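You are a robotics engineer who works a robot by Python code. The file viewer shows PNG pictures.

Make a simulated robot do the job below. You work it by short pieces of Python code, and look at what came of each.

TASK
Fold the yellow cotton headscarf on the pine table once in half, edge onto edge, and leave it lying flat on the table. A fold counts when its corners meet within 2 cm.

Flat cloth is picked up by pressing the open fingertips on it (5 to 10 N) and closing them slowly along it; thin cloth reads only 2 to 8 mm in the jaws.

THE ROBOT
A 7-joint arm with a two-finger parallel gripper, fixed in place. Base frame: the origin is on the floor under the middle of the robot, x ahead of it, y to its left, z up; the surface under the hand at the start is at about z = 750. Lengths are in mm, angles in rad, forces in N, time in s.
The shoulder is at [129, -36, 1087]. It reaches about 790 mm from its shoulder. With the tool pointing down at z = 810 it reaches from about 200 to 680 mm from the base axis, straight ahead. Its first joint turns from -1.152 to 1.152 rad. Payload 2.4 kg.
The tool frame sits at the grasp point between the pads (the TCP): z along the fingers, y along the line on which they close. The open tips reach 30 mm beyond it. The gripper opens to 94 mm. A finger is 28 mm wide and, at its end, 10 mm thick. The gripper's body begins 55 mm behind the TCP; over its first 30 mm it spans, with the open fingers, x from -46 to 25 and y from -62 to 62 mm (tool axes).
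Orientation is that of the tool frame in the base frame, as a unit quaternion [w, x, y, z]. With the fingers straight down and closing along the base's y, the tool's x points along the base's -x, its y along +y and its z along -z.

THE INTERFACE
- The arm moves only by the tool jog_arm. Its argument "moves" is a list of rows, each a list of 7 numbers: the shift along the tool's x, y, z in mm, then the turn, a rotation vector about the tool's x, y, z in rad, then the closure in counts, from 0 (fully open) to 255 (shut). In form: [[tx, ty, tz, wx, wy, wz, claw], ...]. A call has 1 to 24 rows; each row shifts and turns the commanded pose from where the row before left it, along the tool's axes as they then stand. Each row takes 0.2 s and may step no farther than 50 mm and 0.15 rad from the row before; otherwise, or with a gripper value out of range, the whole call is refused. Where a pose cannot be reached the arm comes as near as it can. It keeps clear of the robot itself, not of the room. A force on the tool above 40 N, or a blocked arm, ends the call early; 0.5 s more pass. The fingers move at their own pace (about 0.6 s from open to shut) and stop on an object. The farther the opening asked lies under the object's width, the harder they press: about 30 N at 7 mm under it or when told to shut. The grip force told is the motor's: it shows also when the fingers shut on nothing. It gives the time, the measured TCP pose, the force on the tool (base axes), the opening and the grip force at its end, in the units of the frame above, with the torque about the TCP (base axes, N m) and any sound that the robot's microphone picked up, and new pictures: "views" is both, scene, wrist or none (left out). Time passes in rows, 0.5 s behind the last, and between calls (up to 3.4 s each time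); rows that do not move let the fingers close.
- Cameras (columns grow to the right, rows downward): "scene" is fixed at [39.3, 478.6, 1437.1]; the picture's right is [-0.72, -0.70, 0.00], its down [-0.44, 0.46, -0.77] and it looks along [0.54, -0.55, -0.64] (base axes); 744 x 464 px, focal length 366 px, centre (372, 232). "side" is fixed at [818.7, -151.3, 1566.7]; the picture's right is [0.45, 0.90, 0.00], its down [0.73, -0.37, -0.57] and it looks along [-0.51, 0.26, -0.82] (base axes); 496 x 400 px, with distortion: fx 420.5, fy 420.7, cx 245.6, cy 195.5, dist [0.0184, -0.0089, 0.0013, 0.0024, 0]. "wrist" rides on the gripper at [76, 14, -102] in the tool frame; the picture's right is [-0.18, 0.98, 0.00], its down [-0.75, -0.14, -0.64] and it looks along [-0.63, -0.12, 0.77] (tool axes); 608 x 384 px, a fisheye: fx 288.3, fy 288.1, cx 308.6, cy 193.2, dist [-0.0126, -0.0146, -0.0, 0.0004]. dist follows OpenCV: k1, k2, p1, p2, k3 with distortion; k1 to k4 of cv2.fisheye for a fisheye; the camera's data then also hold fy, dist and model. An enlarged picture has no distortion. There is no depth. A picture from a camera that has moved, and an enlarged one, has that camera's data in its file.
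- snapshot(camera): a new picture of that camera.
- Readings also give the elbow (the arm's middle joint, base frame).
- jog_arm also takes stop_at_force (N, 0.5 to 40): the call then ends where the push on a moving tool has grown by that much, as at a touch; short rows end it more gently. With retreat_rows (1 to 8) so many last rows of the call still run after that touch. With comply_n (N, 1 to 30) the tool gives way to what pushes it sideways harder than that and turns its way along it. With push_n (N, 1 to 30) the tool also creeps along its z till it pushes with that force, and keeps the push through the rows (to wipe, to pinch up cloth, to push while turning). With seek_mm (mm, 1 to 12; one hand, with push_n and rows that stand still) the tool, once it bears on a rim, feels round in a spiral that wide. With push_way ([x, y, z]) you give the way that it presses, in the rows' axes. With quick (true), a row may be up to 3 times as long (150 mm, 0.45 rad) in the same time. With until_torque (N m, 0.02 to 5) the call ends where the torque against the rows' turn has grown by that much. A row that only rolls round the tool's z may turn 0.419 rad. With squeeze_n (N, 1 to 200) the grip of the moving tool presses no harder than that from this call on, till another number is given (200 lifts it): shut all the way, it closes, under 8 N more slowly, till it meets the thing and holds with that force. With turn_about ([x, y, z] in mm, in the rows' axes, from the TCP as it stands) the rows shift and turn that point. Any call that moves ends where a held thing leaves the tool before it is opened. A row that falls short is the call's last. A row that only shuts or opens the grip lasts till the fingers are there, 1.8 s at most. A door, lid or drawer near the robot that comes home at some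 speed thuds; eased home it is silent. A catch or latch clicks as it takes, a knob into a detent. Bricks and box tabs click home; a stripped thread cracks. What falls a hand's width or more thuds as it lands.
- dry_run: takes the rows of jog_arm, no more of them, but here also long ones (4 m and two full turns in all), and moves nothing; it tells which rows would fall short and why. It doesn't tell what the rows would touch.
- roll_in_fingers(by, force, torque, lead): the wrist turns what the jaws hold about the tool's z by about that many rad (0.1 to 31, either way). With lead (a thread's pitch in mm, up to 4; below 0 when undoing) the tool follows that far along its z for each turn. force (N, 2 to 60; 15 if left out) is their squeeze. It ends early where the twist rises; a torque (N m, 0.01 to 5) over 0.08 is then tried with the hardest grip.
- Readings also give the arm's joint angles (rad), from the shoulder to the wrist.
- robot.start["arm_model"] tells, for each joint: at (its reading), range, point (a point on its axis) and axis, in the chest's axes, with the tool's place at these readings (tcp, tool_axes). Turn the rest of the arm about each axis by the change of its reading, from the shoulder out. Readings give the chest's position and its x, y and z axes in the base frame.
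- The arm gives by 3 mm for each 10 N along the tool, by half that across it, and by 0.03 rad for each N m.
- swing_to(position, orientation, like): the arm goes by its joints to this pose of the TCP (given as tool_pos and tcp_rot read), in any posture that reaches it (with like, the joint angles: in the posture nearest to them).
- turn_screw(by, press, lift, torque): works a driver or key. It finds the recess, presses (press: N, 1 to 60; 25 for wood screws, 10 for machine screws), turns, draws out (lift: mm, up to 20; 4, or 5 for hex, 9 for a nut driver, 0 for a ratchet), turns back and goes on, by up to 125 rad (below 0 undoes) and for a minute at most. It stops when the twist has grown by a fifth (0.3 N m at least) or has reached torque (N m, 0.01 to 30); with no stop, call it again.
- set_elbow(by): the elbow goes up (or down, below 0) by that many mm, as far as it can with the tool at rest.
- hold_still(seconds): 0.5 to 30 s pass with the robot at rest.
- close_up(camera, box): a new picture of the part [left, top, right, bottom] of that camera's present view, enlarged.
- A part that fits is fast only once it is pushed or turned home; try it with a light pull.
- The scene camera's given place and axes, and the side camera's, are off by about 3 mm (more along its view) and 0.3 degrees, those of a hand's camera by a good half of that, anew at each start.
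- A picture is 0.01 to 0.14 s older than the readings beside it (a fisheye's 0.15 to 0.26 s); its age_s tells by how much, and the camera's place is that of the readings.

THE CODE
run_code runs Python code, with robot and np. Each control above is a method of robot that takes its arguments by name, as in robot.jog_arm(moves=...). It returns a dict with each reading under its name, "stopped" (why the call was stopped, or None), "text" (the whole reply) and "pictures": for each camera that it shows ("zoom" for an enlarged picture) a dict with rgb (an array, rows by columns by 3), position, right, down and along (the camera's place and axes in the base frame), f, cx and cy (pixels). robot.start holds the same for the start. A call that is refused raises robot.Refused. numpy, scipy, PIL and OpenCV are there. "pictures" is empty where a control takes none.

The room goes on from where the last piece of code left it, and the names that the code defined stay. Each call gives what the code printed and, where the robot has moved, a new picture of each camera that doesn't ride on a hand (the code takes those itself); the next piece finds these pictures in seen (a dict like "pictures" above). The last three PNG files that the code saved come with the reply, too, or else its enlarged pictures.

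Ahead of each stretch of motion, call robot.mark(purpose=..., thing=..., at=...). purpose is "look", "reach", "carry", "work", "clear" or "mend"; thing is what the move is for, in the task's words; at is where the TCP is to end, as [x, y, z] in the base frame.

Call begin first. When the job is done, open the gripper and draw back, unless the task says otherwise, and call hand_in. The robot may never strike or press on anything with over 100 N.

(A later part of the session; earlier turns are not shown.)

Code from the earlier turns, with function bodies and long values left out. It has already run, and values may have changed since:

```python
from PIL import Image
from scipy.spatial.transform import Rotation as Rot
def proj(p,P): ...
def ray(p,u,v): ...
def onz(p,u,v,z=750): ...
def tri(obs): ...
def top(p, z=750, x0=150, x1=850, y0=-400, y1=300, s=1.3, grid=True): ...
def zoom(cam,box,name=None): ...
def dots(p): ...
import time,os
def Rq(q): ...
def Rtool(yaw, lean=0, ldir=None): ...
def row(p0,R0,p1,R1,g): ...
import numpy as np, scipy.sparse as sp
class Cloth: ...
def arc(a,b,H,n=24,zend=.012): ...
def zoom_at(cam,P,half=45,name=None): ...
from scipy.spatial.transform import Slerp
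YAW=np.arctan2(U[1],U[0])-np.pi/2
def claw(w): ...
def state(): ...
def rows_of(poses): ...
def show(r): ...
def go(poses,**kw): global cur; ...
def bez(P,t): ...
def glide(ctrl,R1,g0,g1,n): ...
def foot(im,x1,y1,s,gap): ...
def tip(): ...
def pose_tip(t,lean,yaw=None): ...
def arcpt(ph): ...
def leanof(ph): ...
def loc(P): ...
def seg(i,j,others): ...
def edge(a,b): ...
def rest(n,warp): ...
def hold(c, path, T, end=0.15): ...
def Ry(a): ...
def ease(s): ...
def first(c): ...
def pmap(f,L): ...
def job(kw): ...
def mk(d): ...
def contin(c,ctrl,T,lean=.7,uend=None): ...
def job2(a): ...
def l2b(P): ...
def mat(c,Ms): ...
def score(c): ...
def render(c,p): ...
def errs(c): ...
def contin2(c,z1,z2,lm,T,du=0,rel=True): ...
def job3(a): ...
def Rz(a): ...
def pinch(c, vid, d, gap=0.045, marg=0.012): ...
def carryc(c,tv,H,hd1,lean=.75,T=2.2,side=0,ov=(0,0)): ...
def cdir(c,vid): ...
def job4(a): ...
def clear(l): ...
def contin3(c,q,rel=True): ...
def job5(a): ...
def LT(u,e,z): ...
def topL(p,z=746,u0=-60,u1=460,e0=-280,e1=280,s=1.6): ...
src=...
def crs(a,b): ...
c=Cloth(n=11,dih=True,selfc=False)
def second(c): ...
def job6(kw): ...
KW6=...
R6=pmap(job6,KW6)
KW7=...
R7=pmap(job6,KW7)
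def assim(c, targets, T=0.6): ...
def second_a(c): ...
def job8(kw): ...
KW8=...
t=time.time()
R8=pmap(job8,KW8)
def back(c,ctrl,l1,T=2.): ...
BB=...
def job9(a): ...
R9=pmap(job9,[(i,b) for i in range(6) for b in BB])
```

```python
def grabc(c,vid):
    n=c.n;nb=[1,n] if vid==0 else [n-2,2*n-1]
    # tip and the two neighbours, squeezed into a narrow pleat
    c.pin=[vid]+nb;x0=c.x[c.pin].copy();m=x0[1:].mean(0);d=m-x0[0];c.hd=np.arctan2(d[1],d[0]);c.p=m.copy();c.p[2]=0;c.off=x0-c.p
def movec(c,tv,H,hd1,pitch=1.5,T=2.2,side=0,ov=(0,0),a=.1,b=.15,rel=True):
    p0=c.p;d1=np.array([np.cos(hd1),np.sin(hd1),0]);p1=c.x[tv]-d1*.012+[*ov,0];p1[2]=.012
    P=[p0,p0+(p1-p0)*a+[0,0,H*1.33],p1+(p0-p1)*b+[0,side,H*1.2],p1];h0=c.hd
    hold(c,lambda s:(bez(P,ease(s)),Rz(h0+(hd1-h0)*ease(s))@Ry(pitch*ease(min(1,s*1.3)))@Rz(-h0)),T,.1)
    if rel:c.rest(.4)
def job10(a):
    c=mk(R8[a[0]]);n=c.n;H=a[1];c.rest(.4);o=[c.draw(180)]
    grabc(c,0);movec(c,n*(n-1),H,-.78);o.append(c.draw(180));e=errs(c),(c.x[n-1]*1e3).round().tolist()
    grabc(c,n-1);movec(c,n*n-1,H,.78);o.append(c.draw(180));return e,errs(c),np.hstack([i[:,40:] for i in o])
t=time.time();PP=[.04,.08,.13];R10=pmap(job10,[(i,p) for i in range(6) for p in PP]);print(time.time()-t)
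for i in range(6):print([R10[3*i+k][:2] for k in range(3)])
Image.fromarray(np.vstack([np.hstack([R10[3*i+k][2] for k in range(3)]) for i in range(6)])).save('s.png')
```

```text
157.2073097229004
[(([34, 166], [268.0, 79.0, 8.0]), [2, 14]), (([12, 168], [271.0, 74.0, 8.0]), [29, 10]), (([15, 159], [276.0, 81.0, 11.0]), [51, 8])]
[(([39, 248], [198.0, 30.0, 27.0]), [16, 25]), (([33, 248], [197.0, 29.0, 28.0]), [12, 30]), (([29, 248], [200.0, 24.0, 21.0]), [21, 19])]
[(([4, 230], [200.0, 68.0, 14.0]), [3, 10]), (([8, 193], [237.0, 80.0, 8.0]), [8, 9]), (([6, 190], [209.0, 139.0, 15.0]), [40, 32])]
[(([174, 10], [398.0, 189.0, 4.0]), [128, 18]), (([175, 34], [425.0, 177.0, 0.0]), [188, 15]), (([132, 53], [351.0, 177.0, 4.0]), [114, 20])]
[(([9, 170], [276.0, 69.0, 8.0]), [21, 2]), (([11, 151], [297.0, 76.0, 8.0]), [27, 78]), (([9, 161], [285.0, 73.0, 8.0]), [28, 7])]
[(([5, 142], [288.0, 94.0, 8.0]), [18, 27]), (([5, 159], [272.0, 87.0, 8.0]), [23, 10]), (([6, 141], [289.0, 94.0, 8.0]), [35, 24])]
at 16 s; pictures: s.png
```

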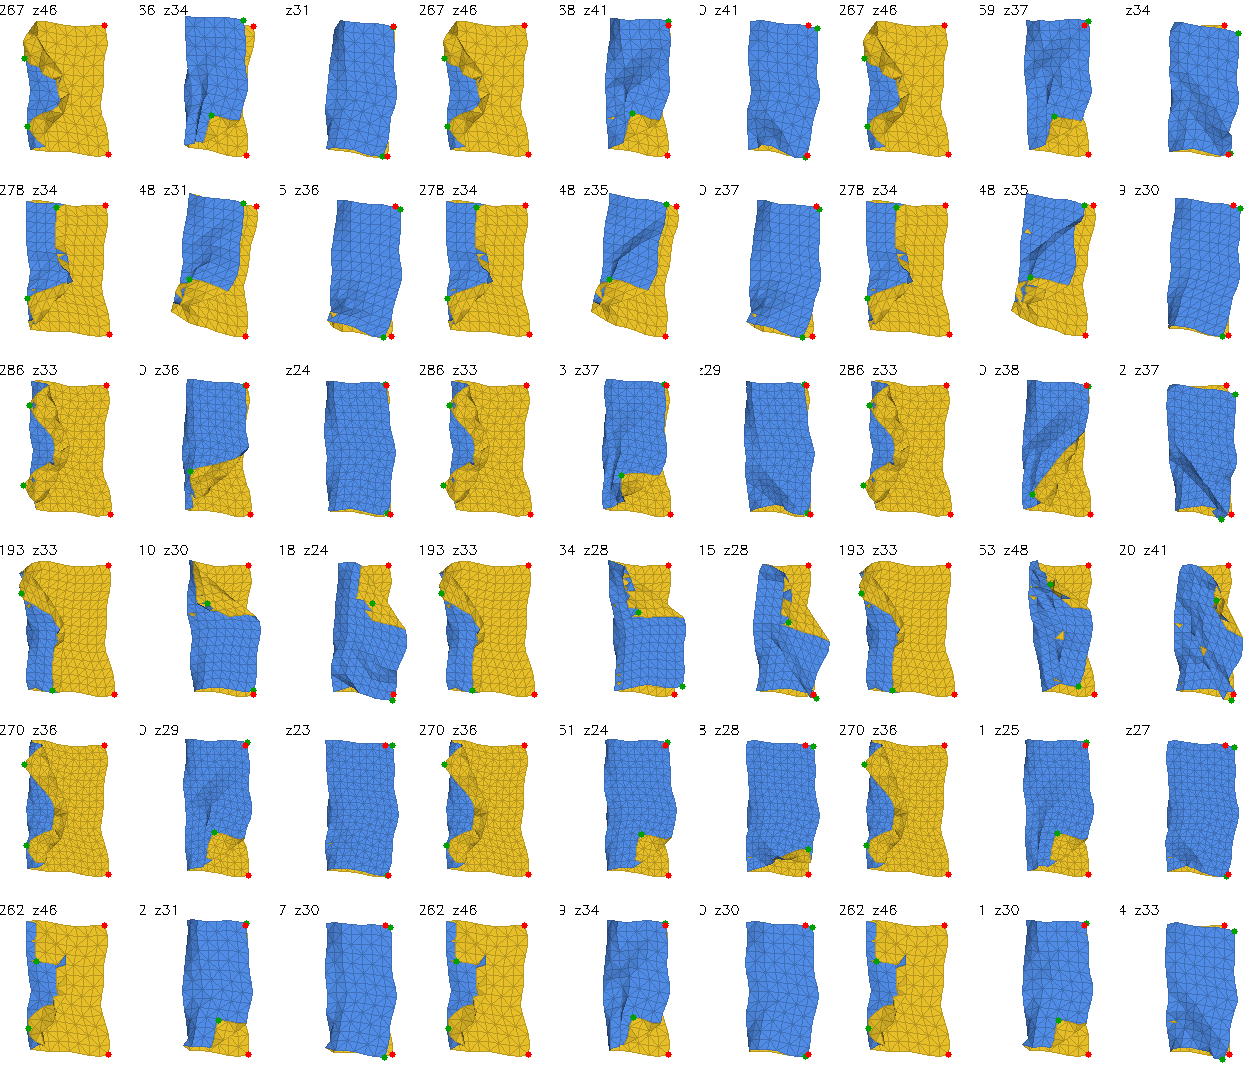

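```python
KW9=[KW8[0],KW8[2],KW8[4],dict(n=14,Lb=.022,pat=0,mu=.6,muc=.5,ks=100,shear=1),dict(n=16,Lb=.02,pat=0,mu=.5,muc=.9,ks=300,shear=.15),dict(n=18,Lb=.02,pat=0,mu=.8,muc=.5,ks=200,shear=.2,dih=True)]
R8b=pmap(job8,KW9)
def job11(a):
    c=mk(R8b[a[0]]);n=c.n;du,first_=a[1];c.rest(.3);o=[c.draw(180)]
    v1,t1,v2,t2,sg=(0,n*(n-1),n-1,n*n-1,-1) if first_=='D' else (n-1,n*n-1,0,n*(n-1),1)
    grabc(c,v1);movec(c,t1,.05,sg*.78,ov=(du,0),T=1.6);o.append(c.draw(180));e=(c.x[[v1,v2]]*1e3).round().tolist()
    grabc(c,v2);movec(c,t2,.04,-sg*.78,T=2);o.append(c.draw(180));return e,errs(c),np.hstack([i[:,40:] for i in o])
t=time.time();PP=[(-.11,'D'),(-.11,'C'),(-.07,'C')];R10=pmap(job11,[(i,p) for i in range(6) for p in PP]);print(time.time()-t)
for i in range(6):print([R10[3*i+k][:2] for k in range(3)])
Image.fromarray(np.vstack([np.hstack([R10[3*i+k][2] for k in range(3)]) for i in range(6)])).save('s.png')
```

```text
123.35965466499329
[([[265.0, -217.0, 0.0], [212.0, 91.0, 8.0]], [8, 10]), ([[274.0, 213.0, 0.0], [159.0, -89.0, 28.0]], [16, 42]), ([[319.0, 220.0, 3.0], [265.0, -128.0, 8.0]], [8, 22])]
[([[277.0, -207.0, 0.0], [122.0, 109.0, 0.0]], [51, 18]), ([[279.0, 204.0, 0.0], [143.0, -149.0, -0.0]], [6, 66]), ([[306.0, 197.0, 4.0], [154.0, -137.0, 2.0]], [11, 62])]
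[([[269.0, -212.0, 1.0], [191.0, 89.0, 3.0]], [19, 93]), ([[277.0, 210.0, 0.0], [308.0, -192.0, 4.0]], [24, 44]), ([[314.0, 210.0, 0.0], [338.0, -193.0, 4.0]], [24, 44])]
[([[271.0, -211.0, -0.0], [206.0, 94.0, 8.0]], [29, 7]), ([[271.0, 203.0, 1.0], [166.0, -83.0, -0.0]], [7, 13]), ([[305.0, 206.0, 5.0], [206.0, -79.0, 4.0]], [6, 12])]
[([[275.0, -212.0, 2.0], [267.0, 192.0, 4.0]], [58, 69]), ([[277.0, 205.0, 3.0], [177.0, -99.0, 15.0]], [34, 80]), ([[309.0, 209.0, 2.0], [165.0, -85.0, 15.0]], [34, 82])]
[([[279.0, -215.0, 0.0], [200.0, 66.0, 9.0]], [5, 9]), ([[281.0, 206.0, -0.0], [303.0, -196.0, 4.0]], [33, 21]), ([[318.0, 198.0, 4.0], [312.0, -206.0, 3.0]], [34, 22])]
at 16 s; pictures: s.png
```

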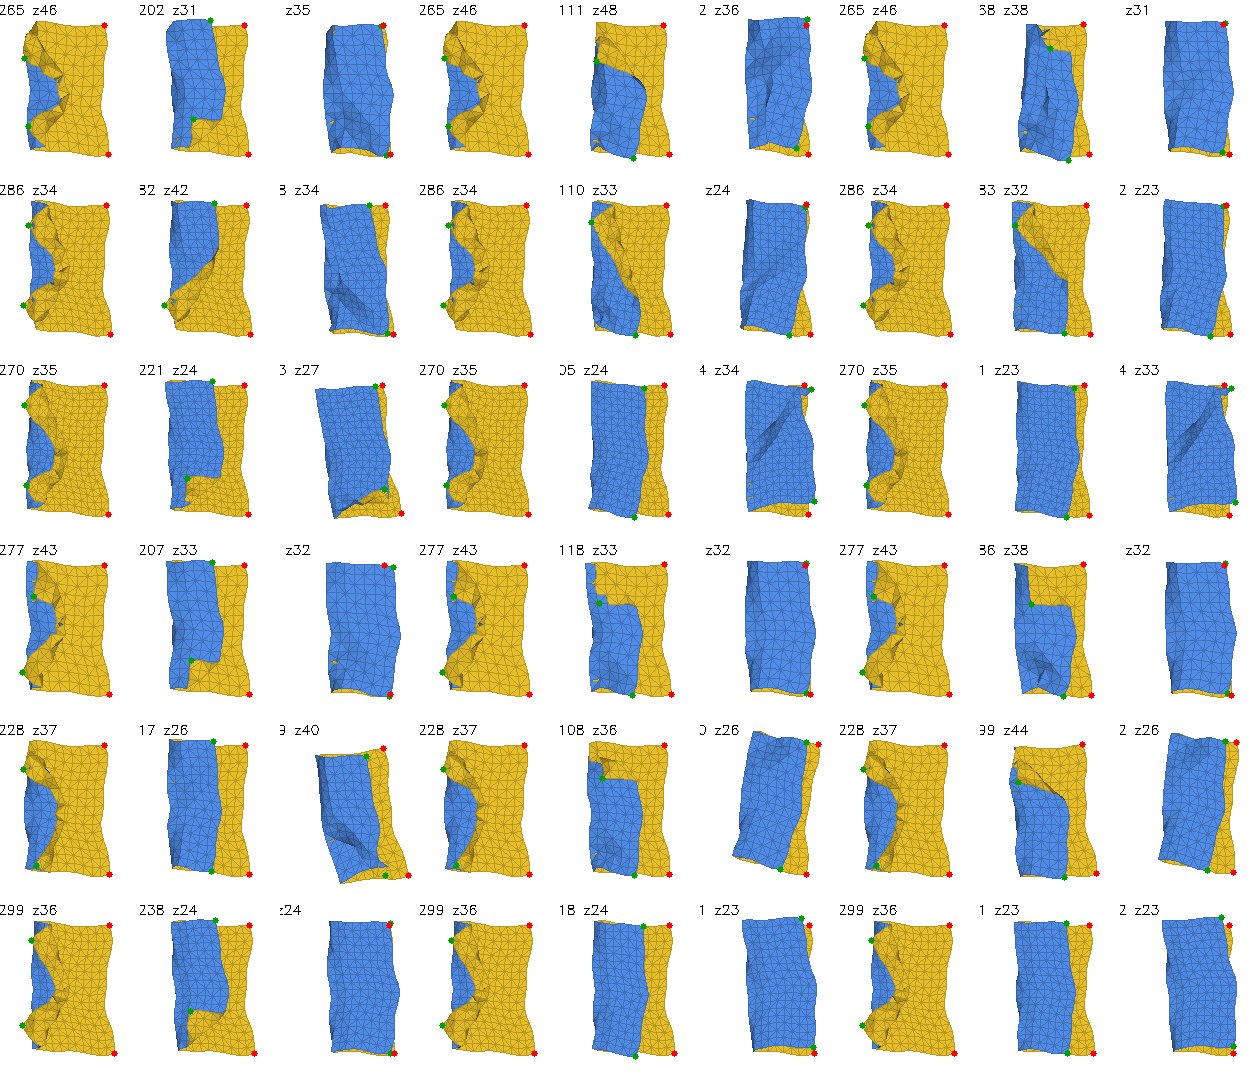

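```python
p,R=state();ax=R.apply([0,0,1])
ps=[(p,R,claw(22))]*3+[(p-ax*d+np.array([0,0,h]),R,claw(22)) for d,h in ((6,2),(16,6),(28,13),(38,24),(42,38),(42,48))]
robot.mark(purpose='clear',thing='yellow headscarf',at=[float(v) for v in ps[-1][0]])
r=go(ps,views='wrist');Image.fromarray(r['pictures']['wrist']['rgb']).save('w.png')
zs3=zoom('side',[170,190,400,375],'a.png');zc3=zoom('scene',[240,230,450,361],'b.png')
```

```text
{'stopped': None, 'time': 18.6, 'tool_pos': [442.8, 163.6, 871.4], 'tcp_rot': [0.16, -0.358, 0.837, -0.382], 'ft_force': [-1.0, 0.8, 0.4], 'grip_width': 21.8, 'grip_force': 0.0, 'joint angles': [0.377, -1.363, 1.035, 1.766, -1.131, 0.96, 1.152]}
at 19 s; pictures: scene, side, w.png, a.png, b.png
```

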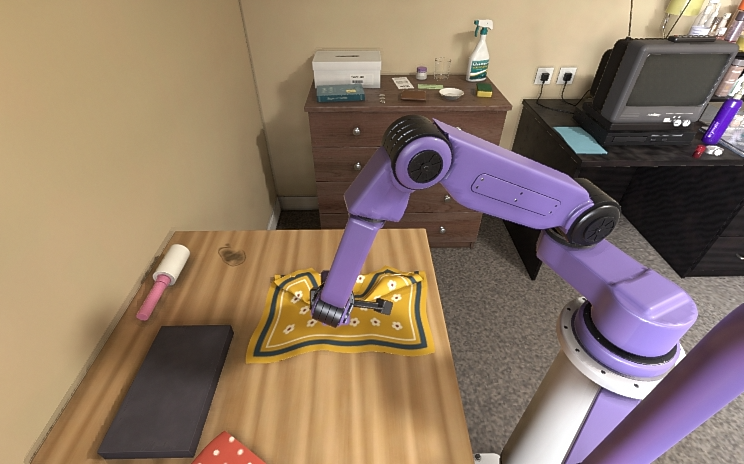

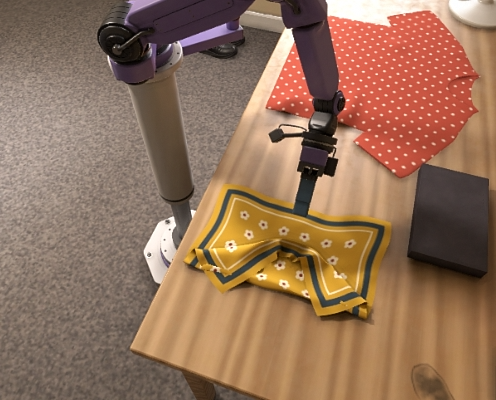

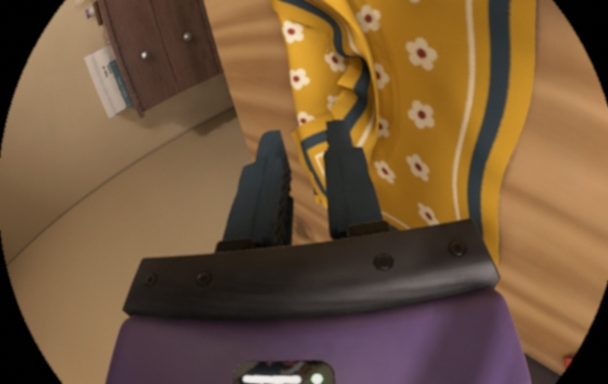

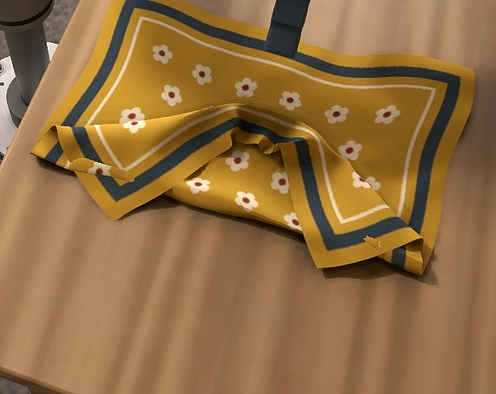

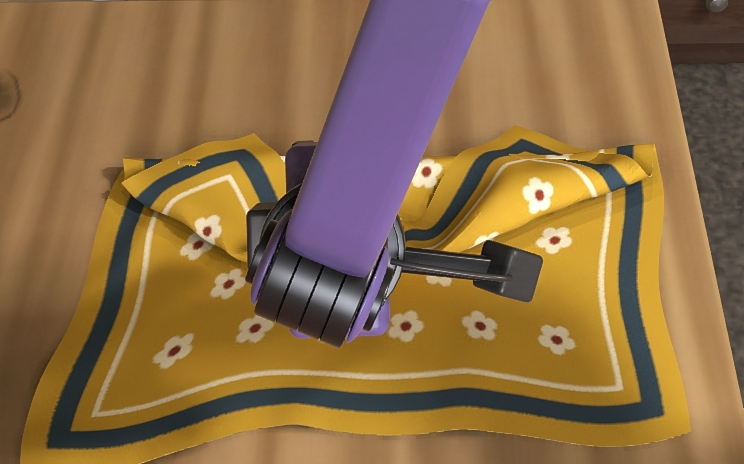

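```python
a=zoom_at('side',LT(125,100,0),42,'a.png');b=zoom_at('scene',LT(125,100,0),40)
Image.fromarray(np.hstack([topL(a,746,60,220,10,210,s=3),topL(b,746,60,220,10,210,s=3)])).save('b.png')
for k,p1,p2 in (('C',(317,268),(254,133)),('D',(112,221),(516,125)),('foldC',(421,274),(123,158)),('foldD',(31,153),(655,144)),('crC',(423,238),(121,183)),('crD',(55,126),(651,177))):
    X,er=tri([(zs3,*p1),(zc3,*p2)]);print(k,loc(X),round(X[2]-745,1),np.round(er,1))
YC=YAW+np.pi/2
def pose2(t,yaw,lean=0,ldir=None):
    R=Rtool(yaw,lean,(yaw+np.pi) if ldir is None else ldir);return np.array(t,float)-R.apply([0,0,30]),R
for nm,pp in (('C',[pose2(LT(118,88,0),YC),pose2(LT(200,150,60),YC,.5),pose2(LT(270,190,15),YC,1.),pose2(LT(365,190,15),YC,1.)]),('Cy',[pose2(LT(118,88,0),YC),pose2(LT(200,150,60),YC+.2,.5),pose2(LT(270,190,15),YC-.4,1.),pose2(LT(365,190,15),YC-.4,1.)]),('D',[pose2(LT(118,-108,0),YC),pose2(LT(200,-150,60),YC,.5),pose2(LT(270,-190,15),YC,1.),pose2(LT(355,-185,15),YC,1.)])):
    print(nm,robot.dry_run(moves=rows_of([(*q,100) for q in pp]))['text'])
```

```text
C [[110.3  84.9]] 9.0 [0.8 0.8]
D [[  99.7 -111. ]] 0.3 [0.5 0.5]
foldC [[133.2 177.2]] 9.5 [0.4 0.4]
foldD [[ 137.1 -209. ]] 14.3 [1.3 1.3]
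crC [[164.7 172.4]] 16.9 [0.8 0.8]
crD [[ 171.5 -199.1]] 15.8 [3.3 3.3]
C every row is in reach
Cy would fall short: row 3, 4 (row 3: the arm can't take that pose from this posture; short by 23.0 mm and 0.157 rad; no clear posture reaches the last pose from here; it does with the tool turned by [0.052, -0.122, 0.227] rad about the base axes)
D would fall short: row 1 (row 1: the arm can't take that pose from this posture; short by 29.0 mm and 0.227 rad; another posture of the arm reaches the last pose)
at 19 s; pictures: scene, side, a.png, b.png
```

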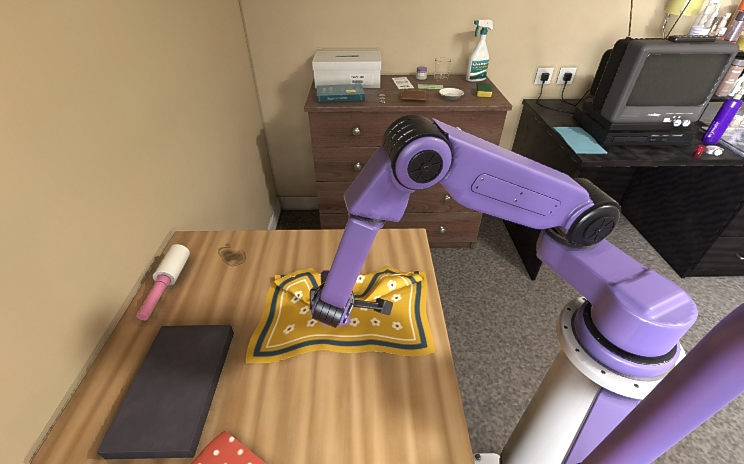

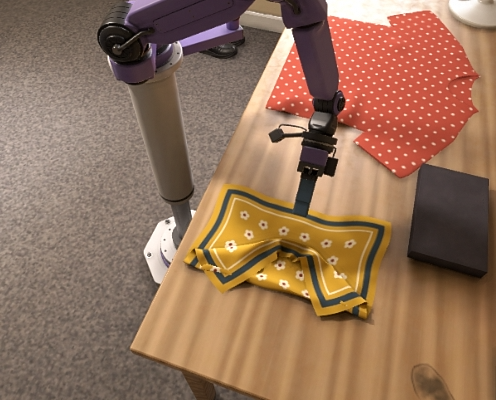

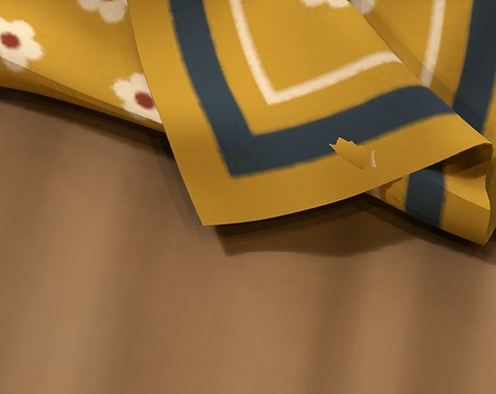

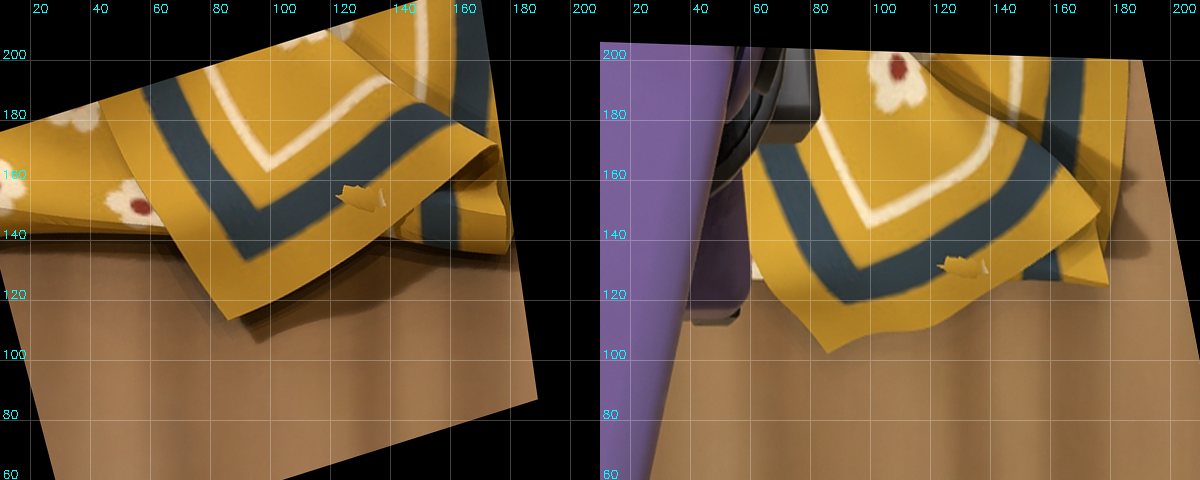

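```python
for nm,tp in (('C',LT(124,92,8)),('D',LT(120,-110,8))):
  for hd in (0,15,30,45,60):
    for ln in (35,48):
        q=pose_tip(tp,-np.radians(ln),YAW-np.radians(hd))
        tx=robot.dry_run(moves=rows_of([(q[0]+[0,0,50],q[1],100),(*q,100)]))['text'];print(nm,hd,ln,tx[:230])
z=zoom('scene',[300,270,400,332],'a.png');z=zoom('side',[285,165,345,213],'b.png');z=zoom('wrist',[220,100,400,214],'c.png')
```

```text
C 0 35 would fall short: row 1, 2 (row 1: the arm can't take that pose from this posture; short by 18.0 mm and 0.122 rad; no clear posture reaches the last pose from here; it does with the tool turned by [-0.017, -0.244, -0.105] rad abou
C 0 48 would fall short: row 1, 2 (row 1: the arm can't take that pose from this posture; short by 34.0 mm and 0.262 rad; no clear posture reaches the last pose from here; it does with the tool turned by [-0.087, -0.436, -0.279] rad abou
C 15 35 would fall short: row 1, 2 (row 1: the arm can't take that pose from this posture; short by 4.0 mm and 0.017 rad; no clear posture reaches the last pose from here; it does with the tool turned by [-0.227, -0.14, 0.0] rad about the
C 15 48 would fall short: row 1, 2 (row 1: the arm can't take that pose from this posture; short by 20.0 mm and 0.157 rad; no clear posture reaches the last pose from here; it does with the tool turned by [-0.087, -0.209, -0.14] rad about
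C 30 35 every row is in reach
C 30 48 would fall short: row 2 (row 2: the arm can't take that pose from this posture; short by 38.0 mm and 0.0 rad; no clear posture reaches the last pose from here; it does with the tool turned by [-0.244, -0.07, 0.0] rad about the bas
C 45 35 every row is in reach
C 45 48 every row is in reach
C 60 35 every row is in reach
C 60 48 every row is in reach
D 0 35 every row is in reach
D 0 48 every row is in reach
D 15 35 every row is in reach
D 15 48 every row is in reach
D 30 35 every row is in reach
D 30 48 every row is in reach
D 45 35 every row is in reach
D 45 48 every row is in reach
D 60 35 every row is in reach
D 60 48 every row is in reach
at 19 s; pictures: scene, side, a.png, b.png, c.png
```

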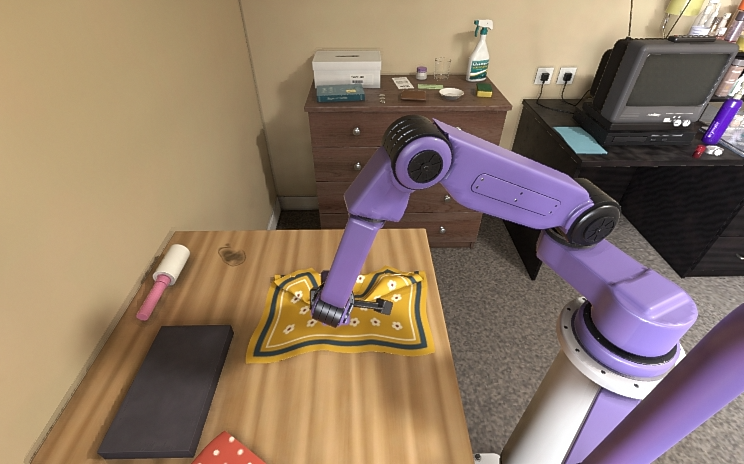

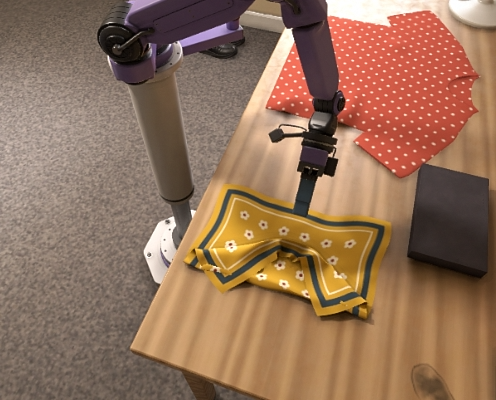

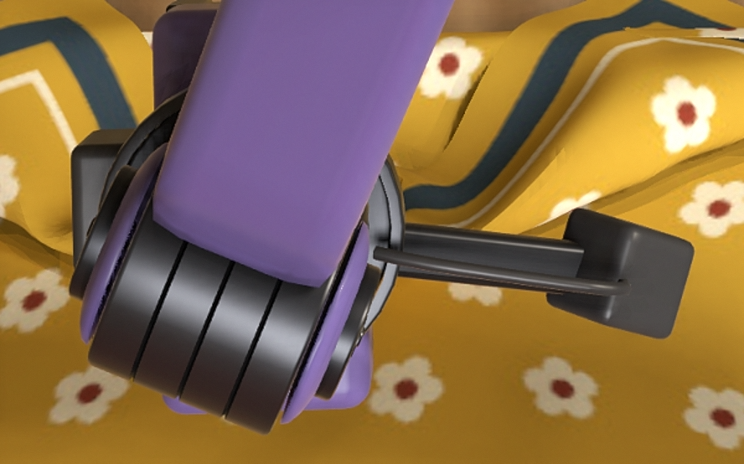

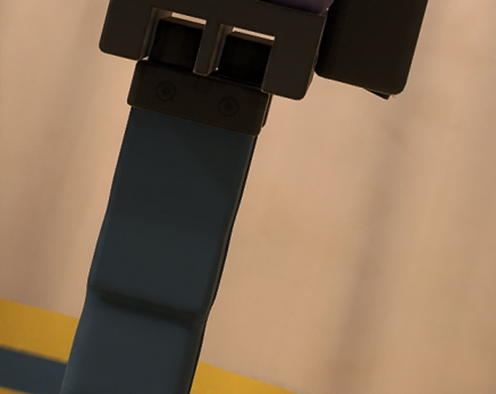

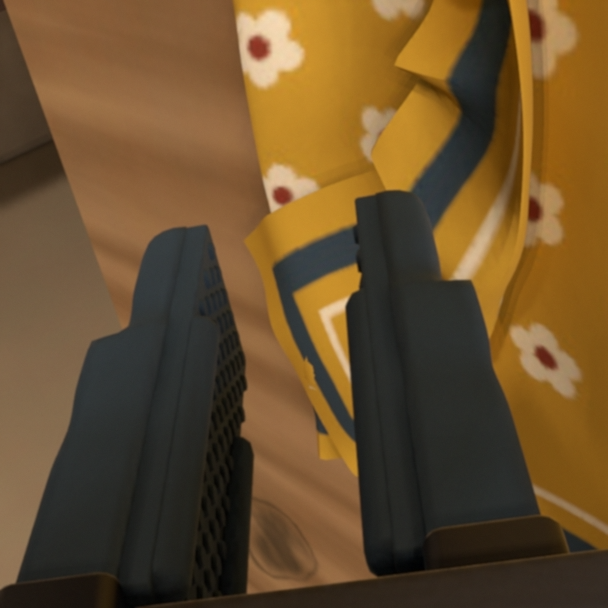

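```python
def glide_tip(ctrl,R1,g0,g1,n,prof=None):
    p,R=state();t0=tip();sl=Slerp([0,1],Rot.concatenate([R,R1]));out=[]
    for i in range(1,n+1):
        s=ease(i/n);sr=.45*s+.55*i/n;Ri=sl(sr);t=bez([t0,*ctrl],s)
        out.append((t-Ri.apply([0,0,30]),Ri,g0+(g1-g0)*s))
    return out
def chk(ps):
    rs=np.array(rows_of(ps));d=robot.dry_run(moves=rs.tolist())['text']
    a,b=np.linalg.norm(rs[:,:3],axis=1).max(),np.linalg.norm(rs[:,3:6],axis=1).max();print(round(a,1),round(b,3),d)
    return 'every row' in d and a<50 and b<.15
ps=glide_tip([LT(150,80,110),LT(119,88,80),LT(119,88,32)],Rtool(YC),claw(22),claw(50),17)
if chk(ps):
    robot.mark(purpose='reach',thing='far corner of the yellow headscarf',at=[float(v) for v in LT(119,88,32)])
    r=go(ps,views='wrist');w=r['pictures']['wrist'];Image.fromarray(w['rgb']).save('w.png')
    wz=zoom('wrist',[180,40,440,204],'a.png')
    Image.fromarray(np.hstack([topL(w,z,70,200,20,170,s=3.5) for z in (751,762)])).save('b.png')
```

```text
22.7 0.128 every row is in reach
{'stopped': None, 'time': 22.8, 'tool_pos': [624.1, 106.8, 812.0], 'tcp_rot': [-0.004, 0.927, -0.374, -0.001], 'ft_force': [0.3, -0.1, -0.1], 'grip_width': 49.6, 'grip_force': 0.0, 'joint angles': [0.105, -0.344, 1.306, 1.005, 0.01, 0.831, -2.143]}
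at 23 s; pictures: scene, side, w.png, a.png, b.png
```

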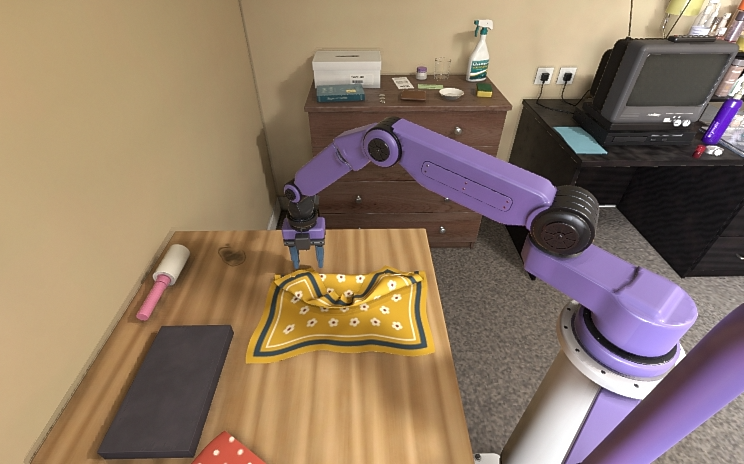

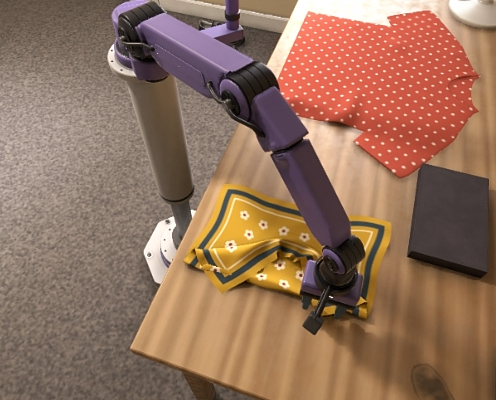

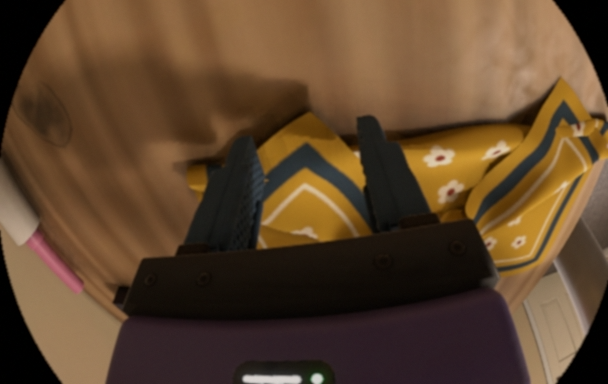

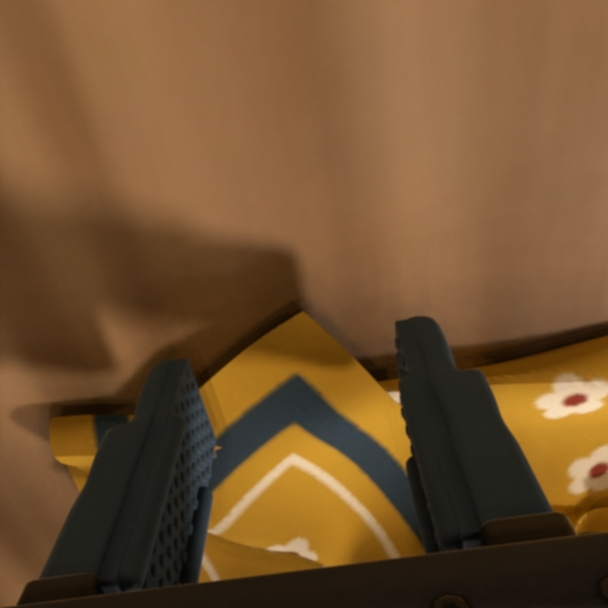

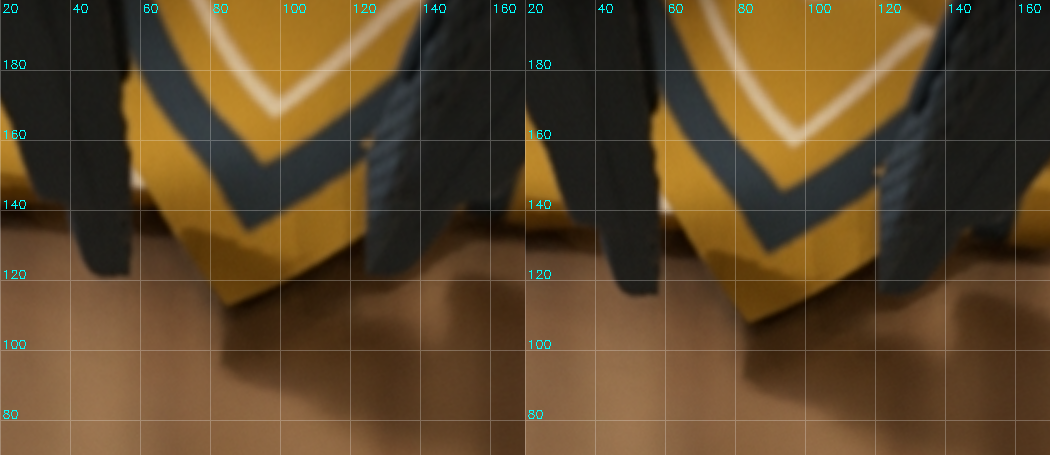

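```python
X,er=tri([(z,245,240),(wz,302,312)]);print(loc(X),X[2],er,loc(tip()))
g=claw(50)
cur=robot.jog_arm(moves=[[0,0,5,0,0,0,g]]*5+[[0,0,2,0,0,0,g]]*5,stop_at_force=2.5,views='wrist');show(cur)
Image.fromarray(cur['pictures']['wrist']['rgb']).save('w.png');a=zoom('wrist',[180,70,440,234],'a.png');b=zoom_at('scene',LT(130,90,10),40,'b.png')
```

```text
[[108.2  84.1]] 762.9879365096165 [0.41924468698308065, 0.4192446869830735] [[119.   87.4]]
{'stopped': "stopped in row 9: the force on the tool changed by as much as was asked; the commanded pose now lies on the row's line, as far along as the tool got", 'time': 25.2, 'tool_pos': [623.9, 106.5, 780.4], 'tcp_rot': [-0.002, 0.927, -0.374, 0.001], 'ft_force': [0.1, -0.4, 1.4], 'grip_width': 49.5, 'grip_force': 0.0, 'joint angles': [0.089, -0.328, 1.388, 0.951, 0.0, 0.799, -2.136]}
at 25 s; pictures: scene, side, w.png, a.png, b.png
```

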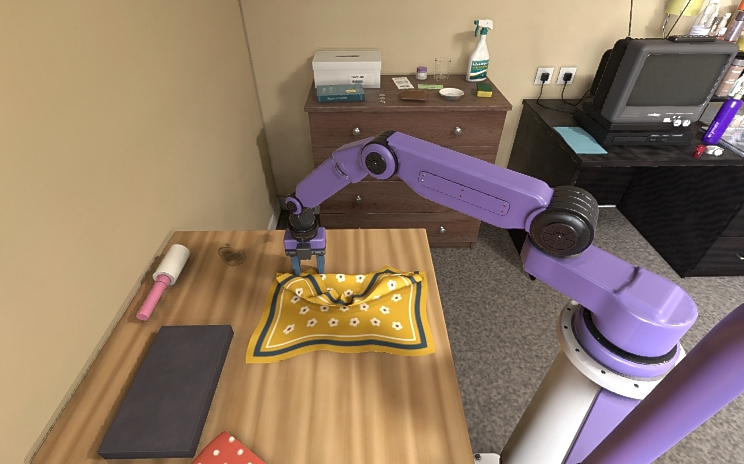

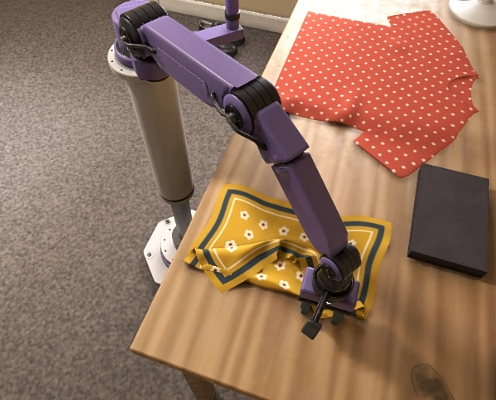

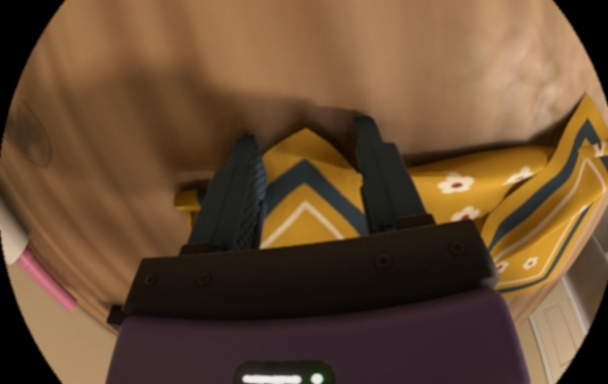

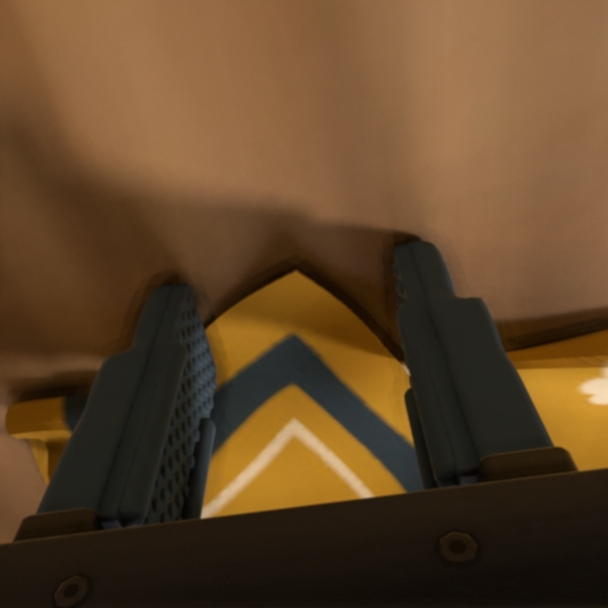

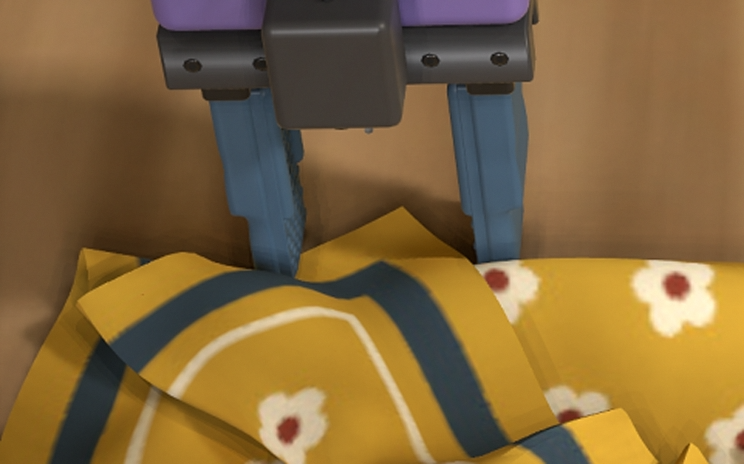

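```python
robot.mark(purpose='work',thing='pinch up the far corner of the yellow headscarf',at=[float(v) for v in cur['tool_pos']])
mv=[[0,0,0,0,0,0,g]]*2+[[0,0,0,0,0,0,float(v)] for v in np.linspace(g,255,12)[1:]]+[[0,0,0,0,0,0,255]]*3
cur=robot.jog_arm(moves=mv,push_n=5,views='wrist');show(cur)
a=zoom('wrist',[180,70,440,234],'a.png');b=zoom_at('scene',LT(130,90,10),50,'b.png');c_=zoom_at('side',LT(150,0,10),110,'c.png')
```

```text
{'stopped': None, 'time': 33.5, 'tool_pos': [623.7, 106.9, 781.9], 'tcp_rot': [-0.003, 0.927, -0.375, 0.001], 'ft_force': [0.3, 0.4, 2.7], 'grip_width': 3.3, 'grip_force': 4.3, 'joint angles': [0.087, -0.323, 1.393, 0.939, 0.003, 0.806, -2.14]}
at 34 s; pictures: scene, side, a.png, b.png, c.png
```

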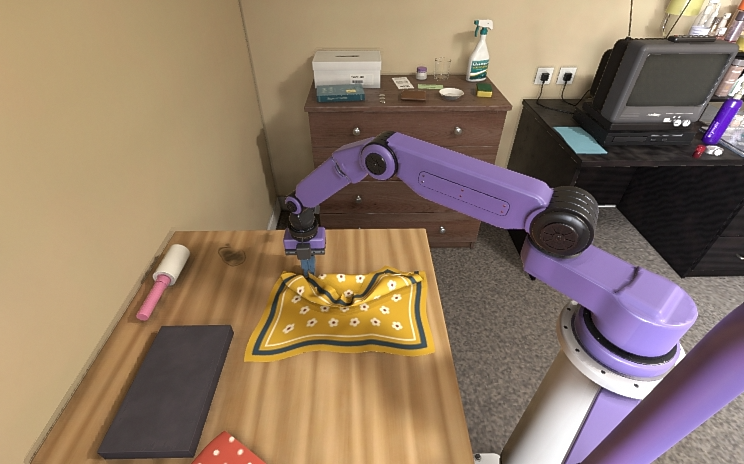

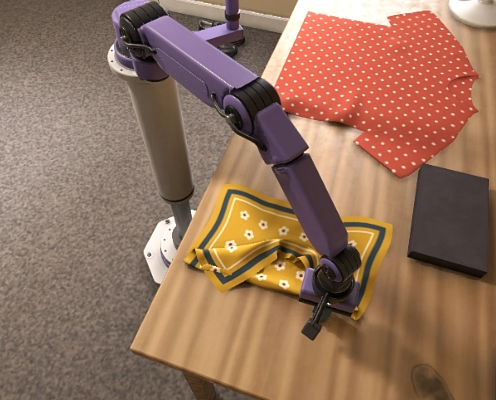

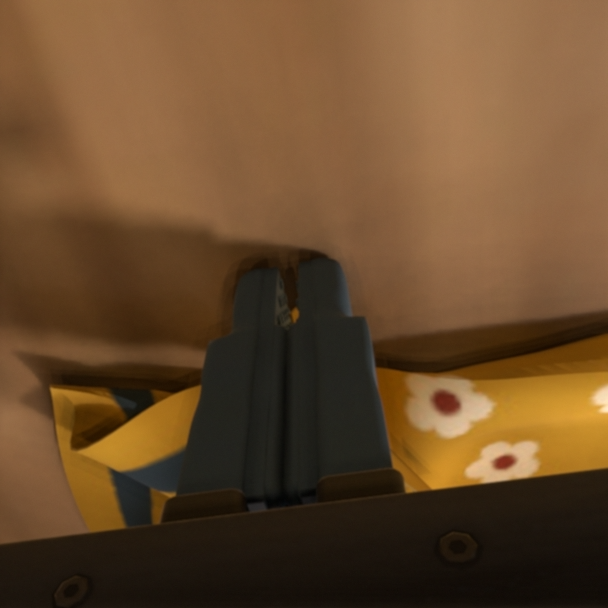

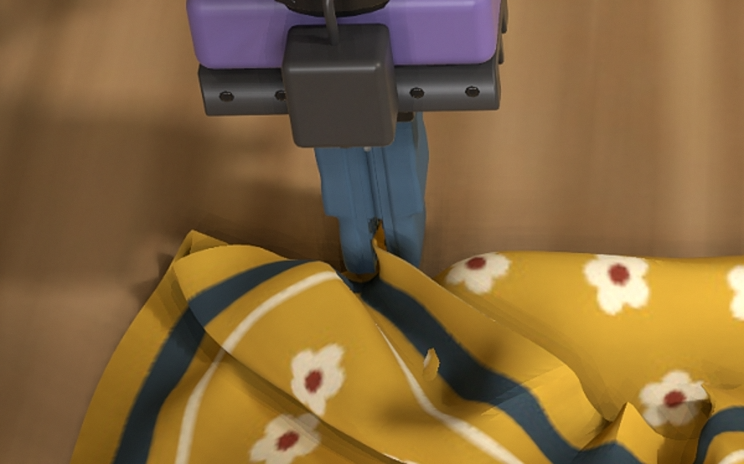

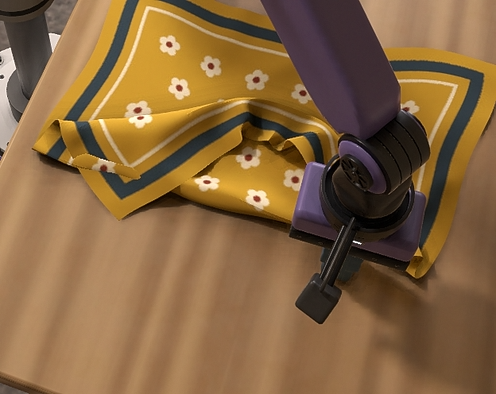

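```python
LB=YAW-np.pi/2
R1=Rtool(YAW+np.pi,.87,LB)
ps=glide_tip([LT(122,90,60),LT(225,160,75),LT(255,185,24)],R1,255,255,18)
ps=[(*state(),255)]*1+ps
ok=chk(ps)
print(robot.dry_run(moves=rows_of(ps+[(LT(365,195,14)-R1.apply([0,0,30]),R1,255)]))['text'])
if ok:
    robot.mark(purpose='work',thing='turn the far corner of the yellow headscarf over',at=[float(v) for v in ps[-1][0]])
    r=go(ps,views='wrist');Image.fromarray(r['pictures']['wrist']['rgb']).save('w.png')
    zs4=zoom('side',[170,175,410,368],'a.png');zc4=zoom('scene',[235,235,450,369],'b.png')
```

```text
20.7 0.122 every row is in reach
every row is in reach
{'stopped': None, 'time': 37.7, 'tool_pos': [576.1, 287.7, 789.0], 'tcp_rot': [0.39, 0.833, 0.356, 0.164], 'ft_force': [-0.5, 0.2, 0.1], 'grip_width': 1.7, 'grip_force': 30.7, 'joint angles': [-0.284, -0.524, 1.555, 0.85, -1.054, 1.079, -2.442]}
at 38 s; pictures: scene, side, w.png, a.png, b.png
```

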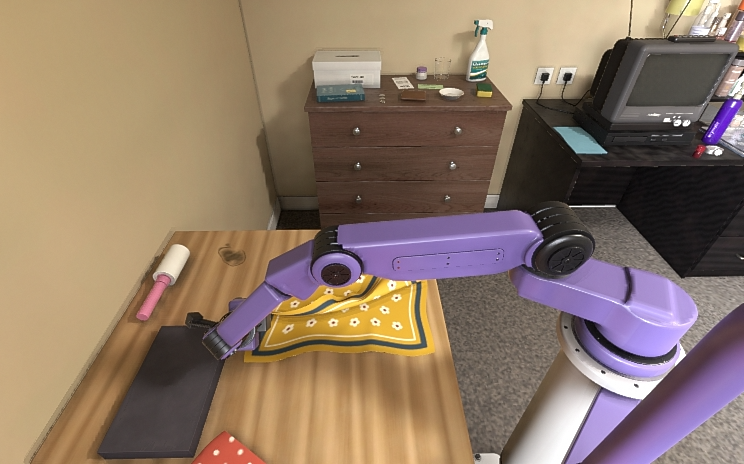

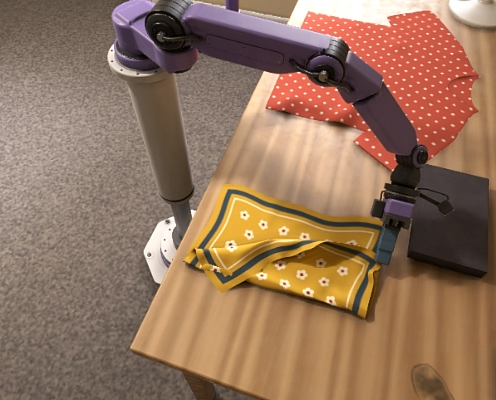

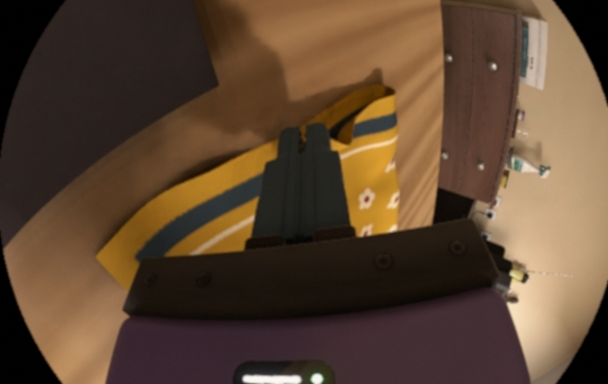

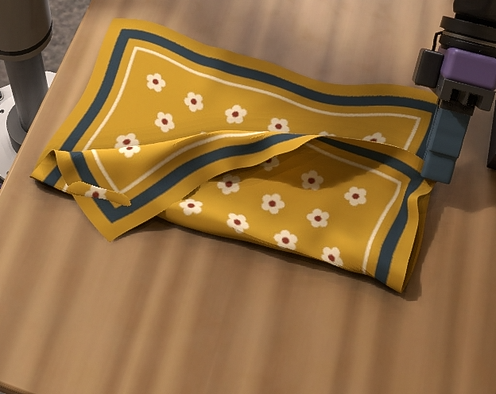

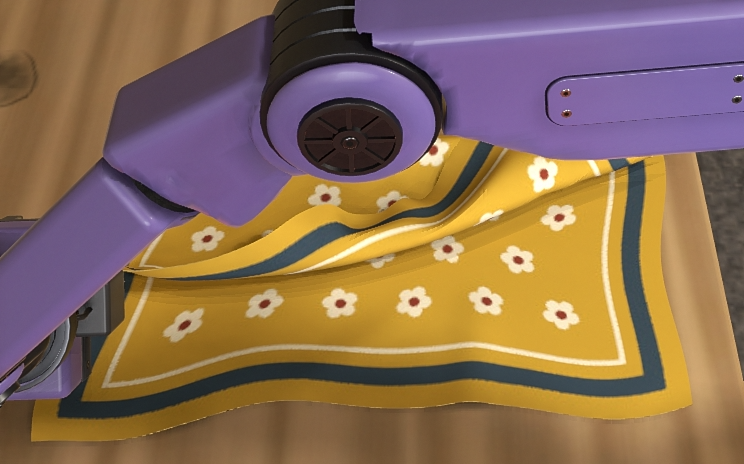

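```python
Image.fromarray(topL(zs4,u0=60,u1=440,s=1.8)).save('a.png')
b=zoom_at('side',LT(250,175,10),50,'b.png');c_=zoom('wrist',[230,70,420,190],'c.png')
print(loc(tip()),tip()[2])
```

```text
[[256. 184.]] 769.7438319122948
at 38 s; pictures: a.png, b.png, c.png
```

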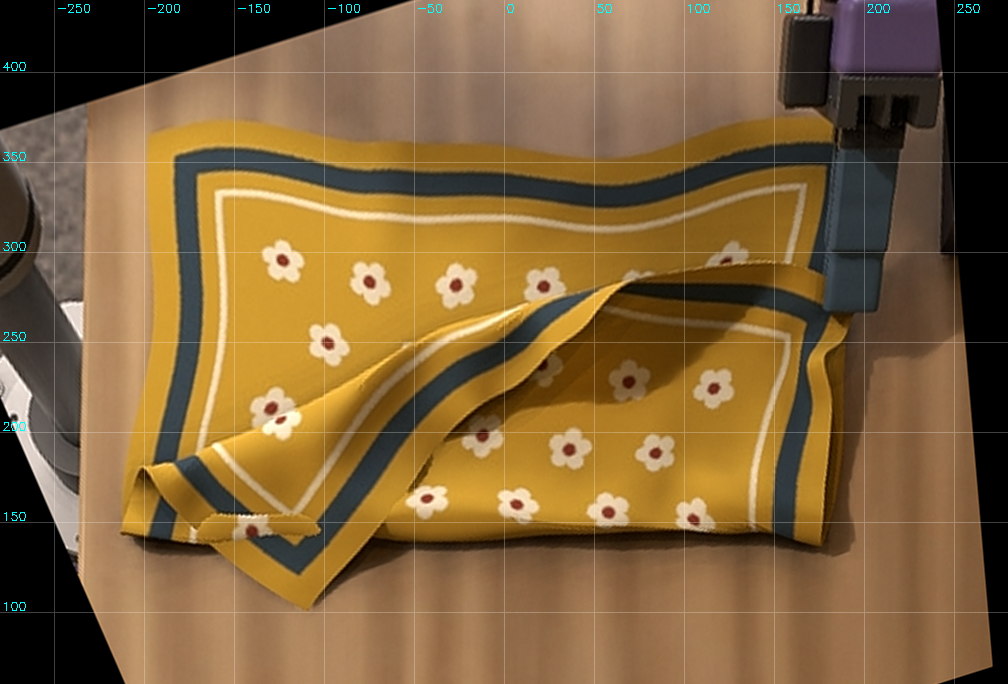

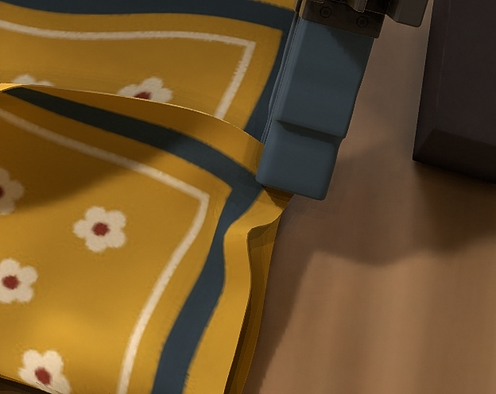

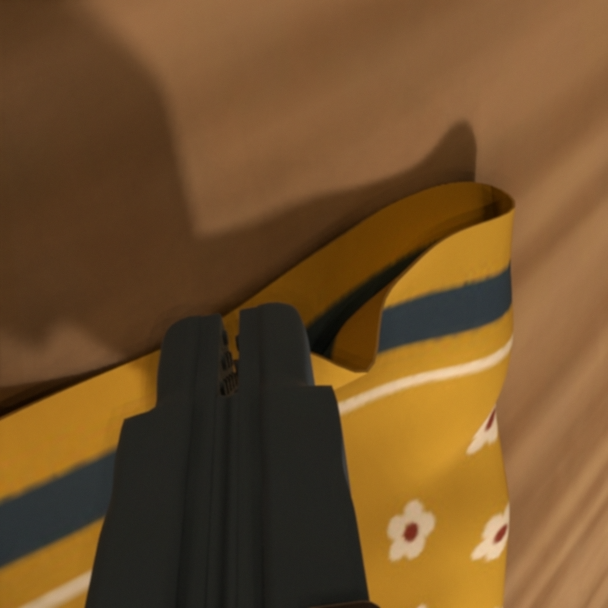

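```python
def slide(q,n,R=None,g=255):
    return glide_tip([LT(*q)],state()[1] if R is None else R,g,g,n)
def look(u0=60,u1=440):
    global zsN,zcN
    zsN=zoom('side',[170,160,410,353]);zcN=zoom('scene',[225,240,450,380],'b.png')
    Image.fromarray(topL(zsN,u0=u0,u1=u1,s=1.8)).save('a.png');print(loc(tip()),round(tip()[2],1))
ps=slide((298,189,20),6,R1)
robot.mark(purpose='work',thing='draw the far corner of the yellow headscarf onto its partner',at=[float(v) for v in ps[-1][0]])
r=go(ps);look()
```

```text
{'stopped': None, 'time': 39.4, 'tool_pos': [549.4, 320.1, 791.0], 'tcp_rot': [0.387, 0.835, 0.356, 0.162], 'ft_force': [-0.5, -0.2, -0.6], 'grip_width': 1.7, 'grip_force': 30.2, 'joint angles': [-0.349, -0.527, 1.559, 0.833, -1.002, 1.119, -2.433]}
[[297.9 188.7]] 771.6
at 40 s; pictures: scene, side, b.png, a.png
```

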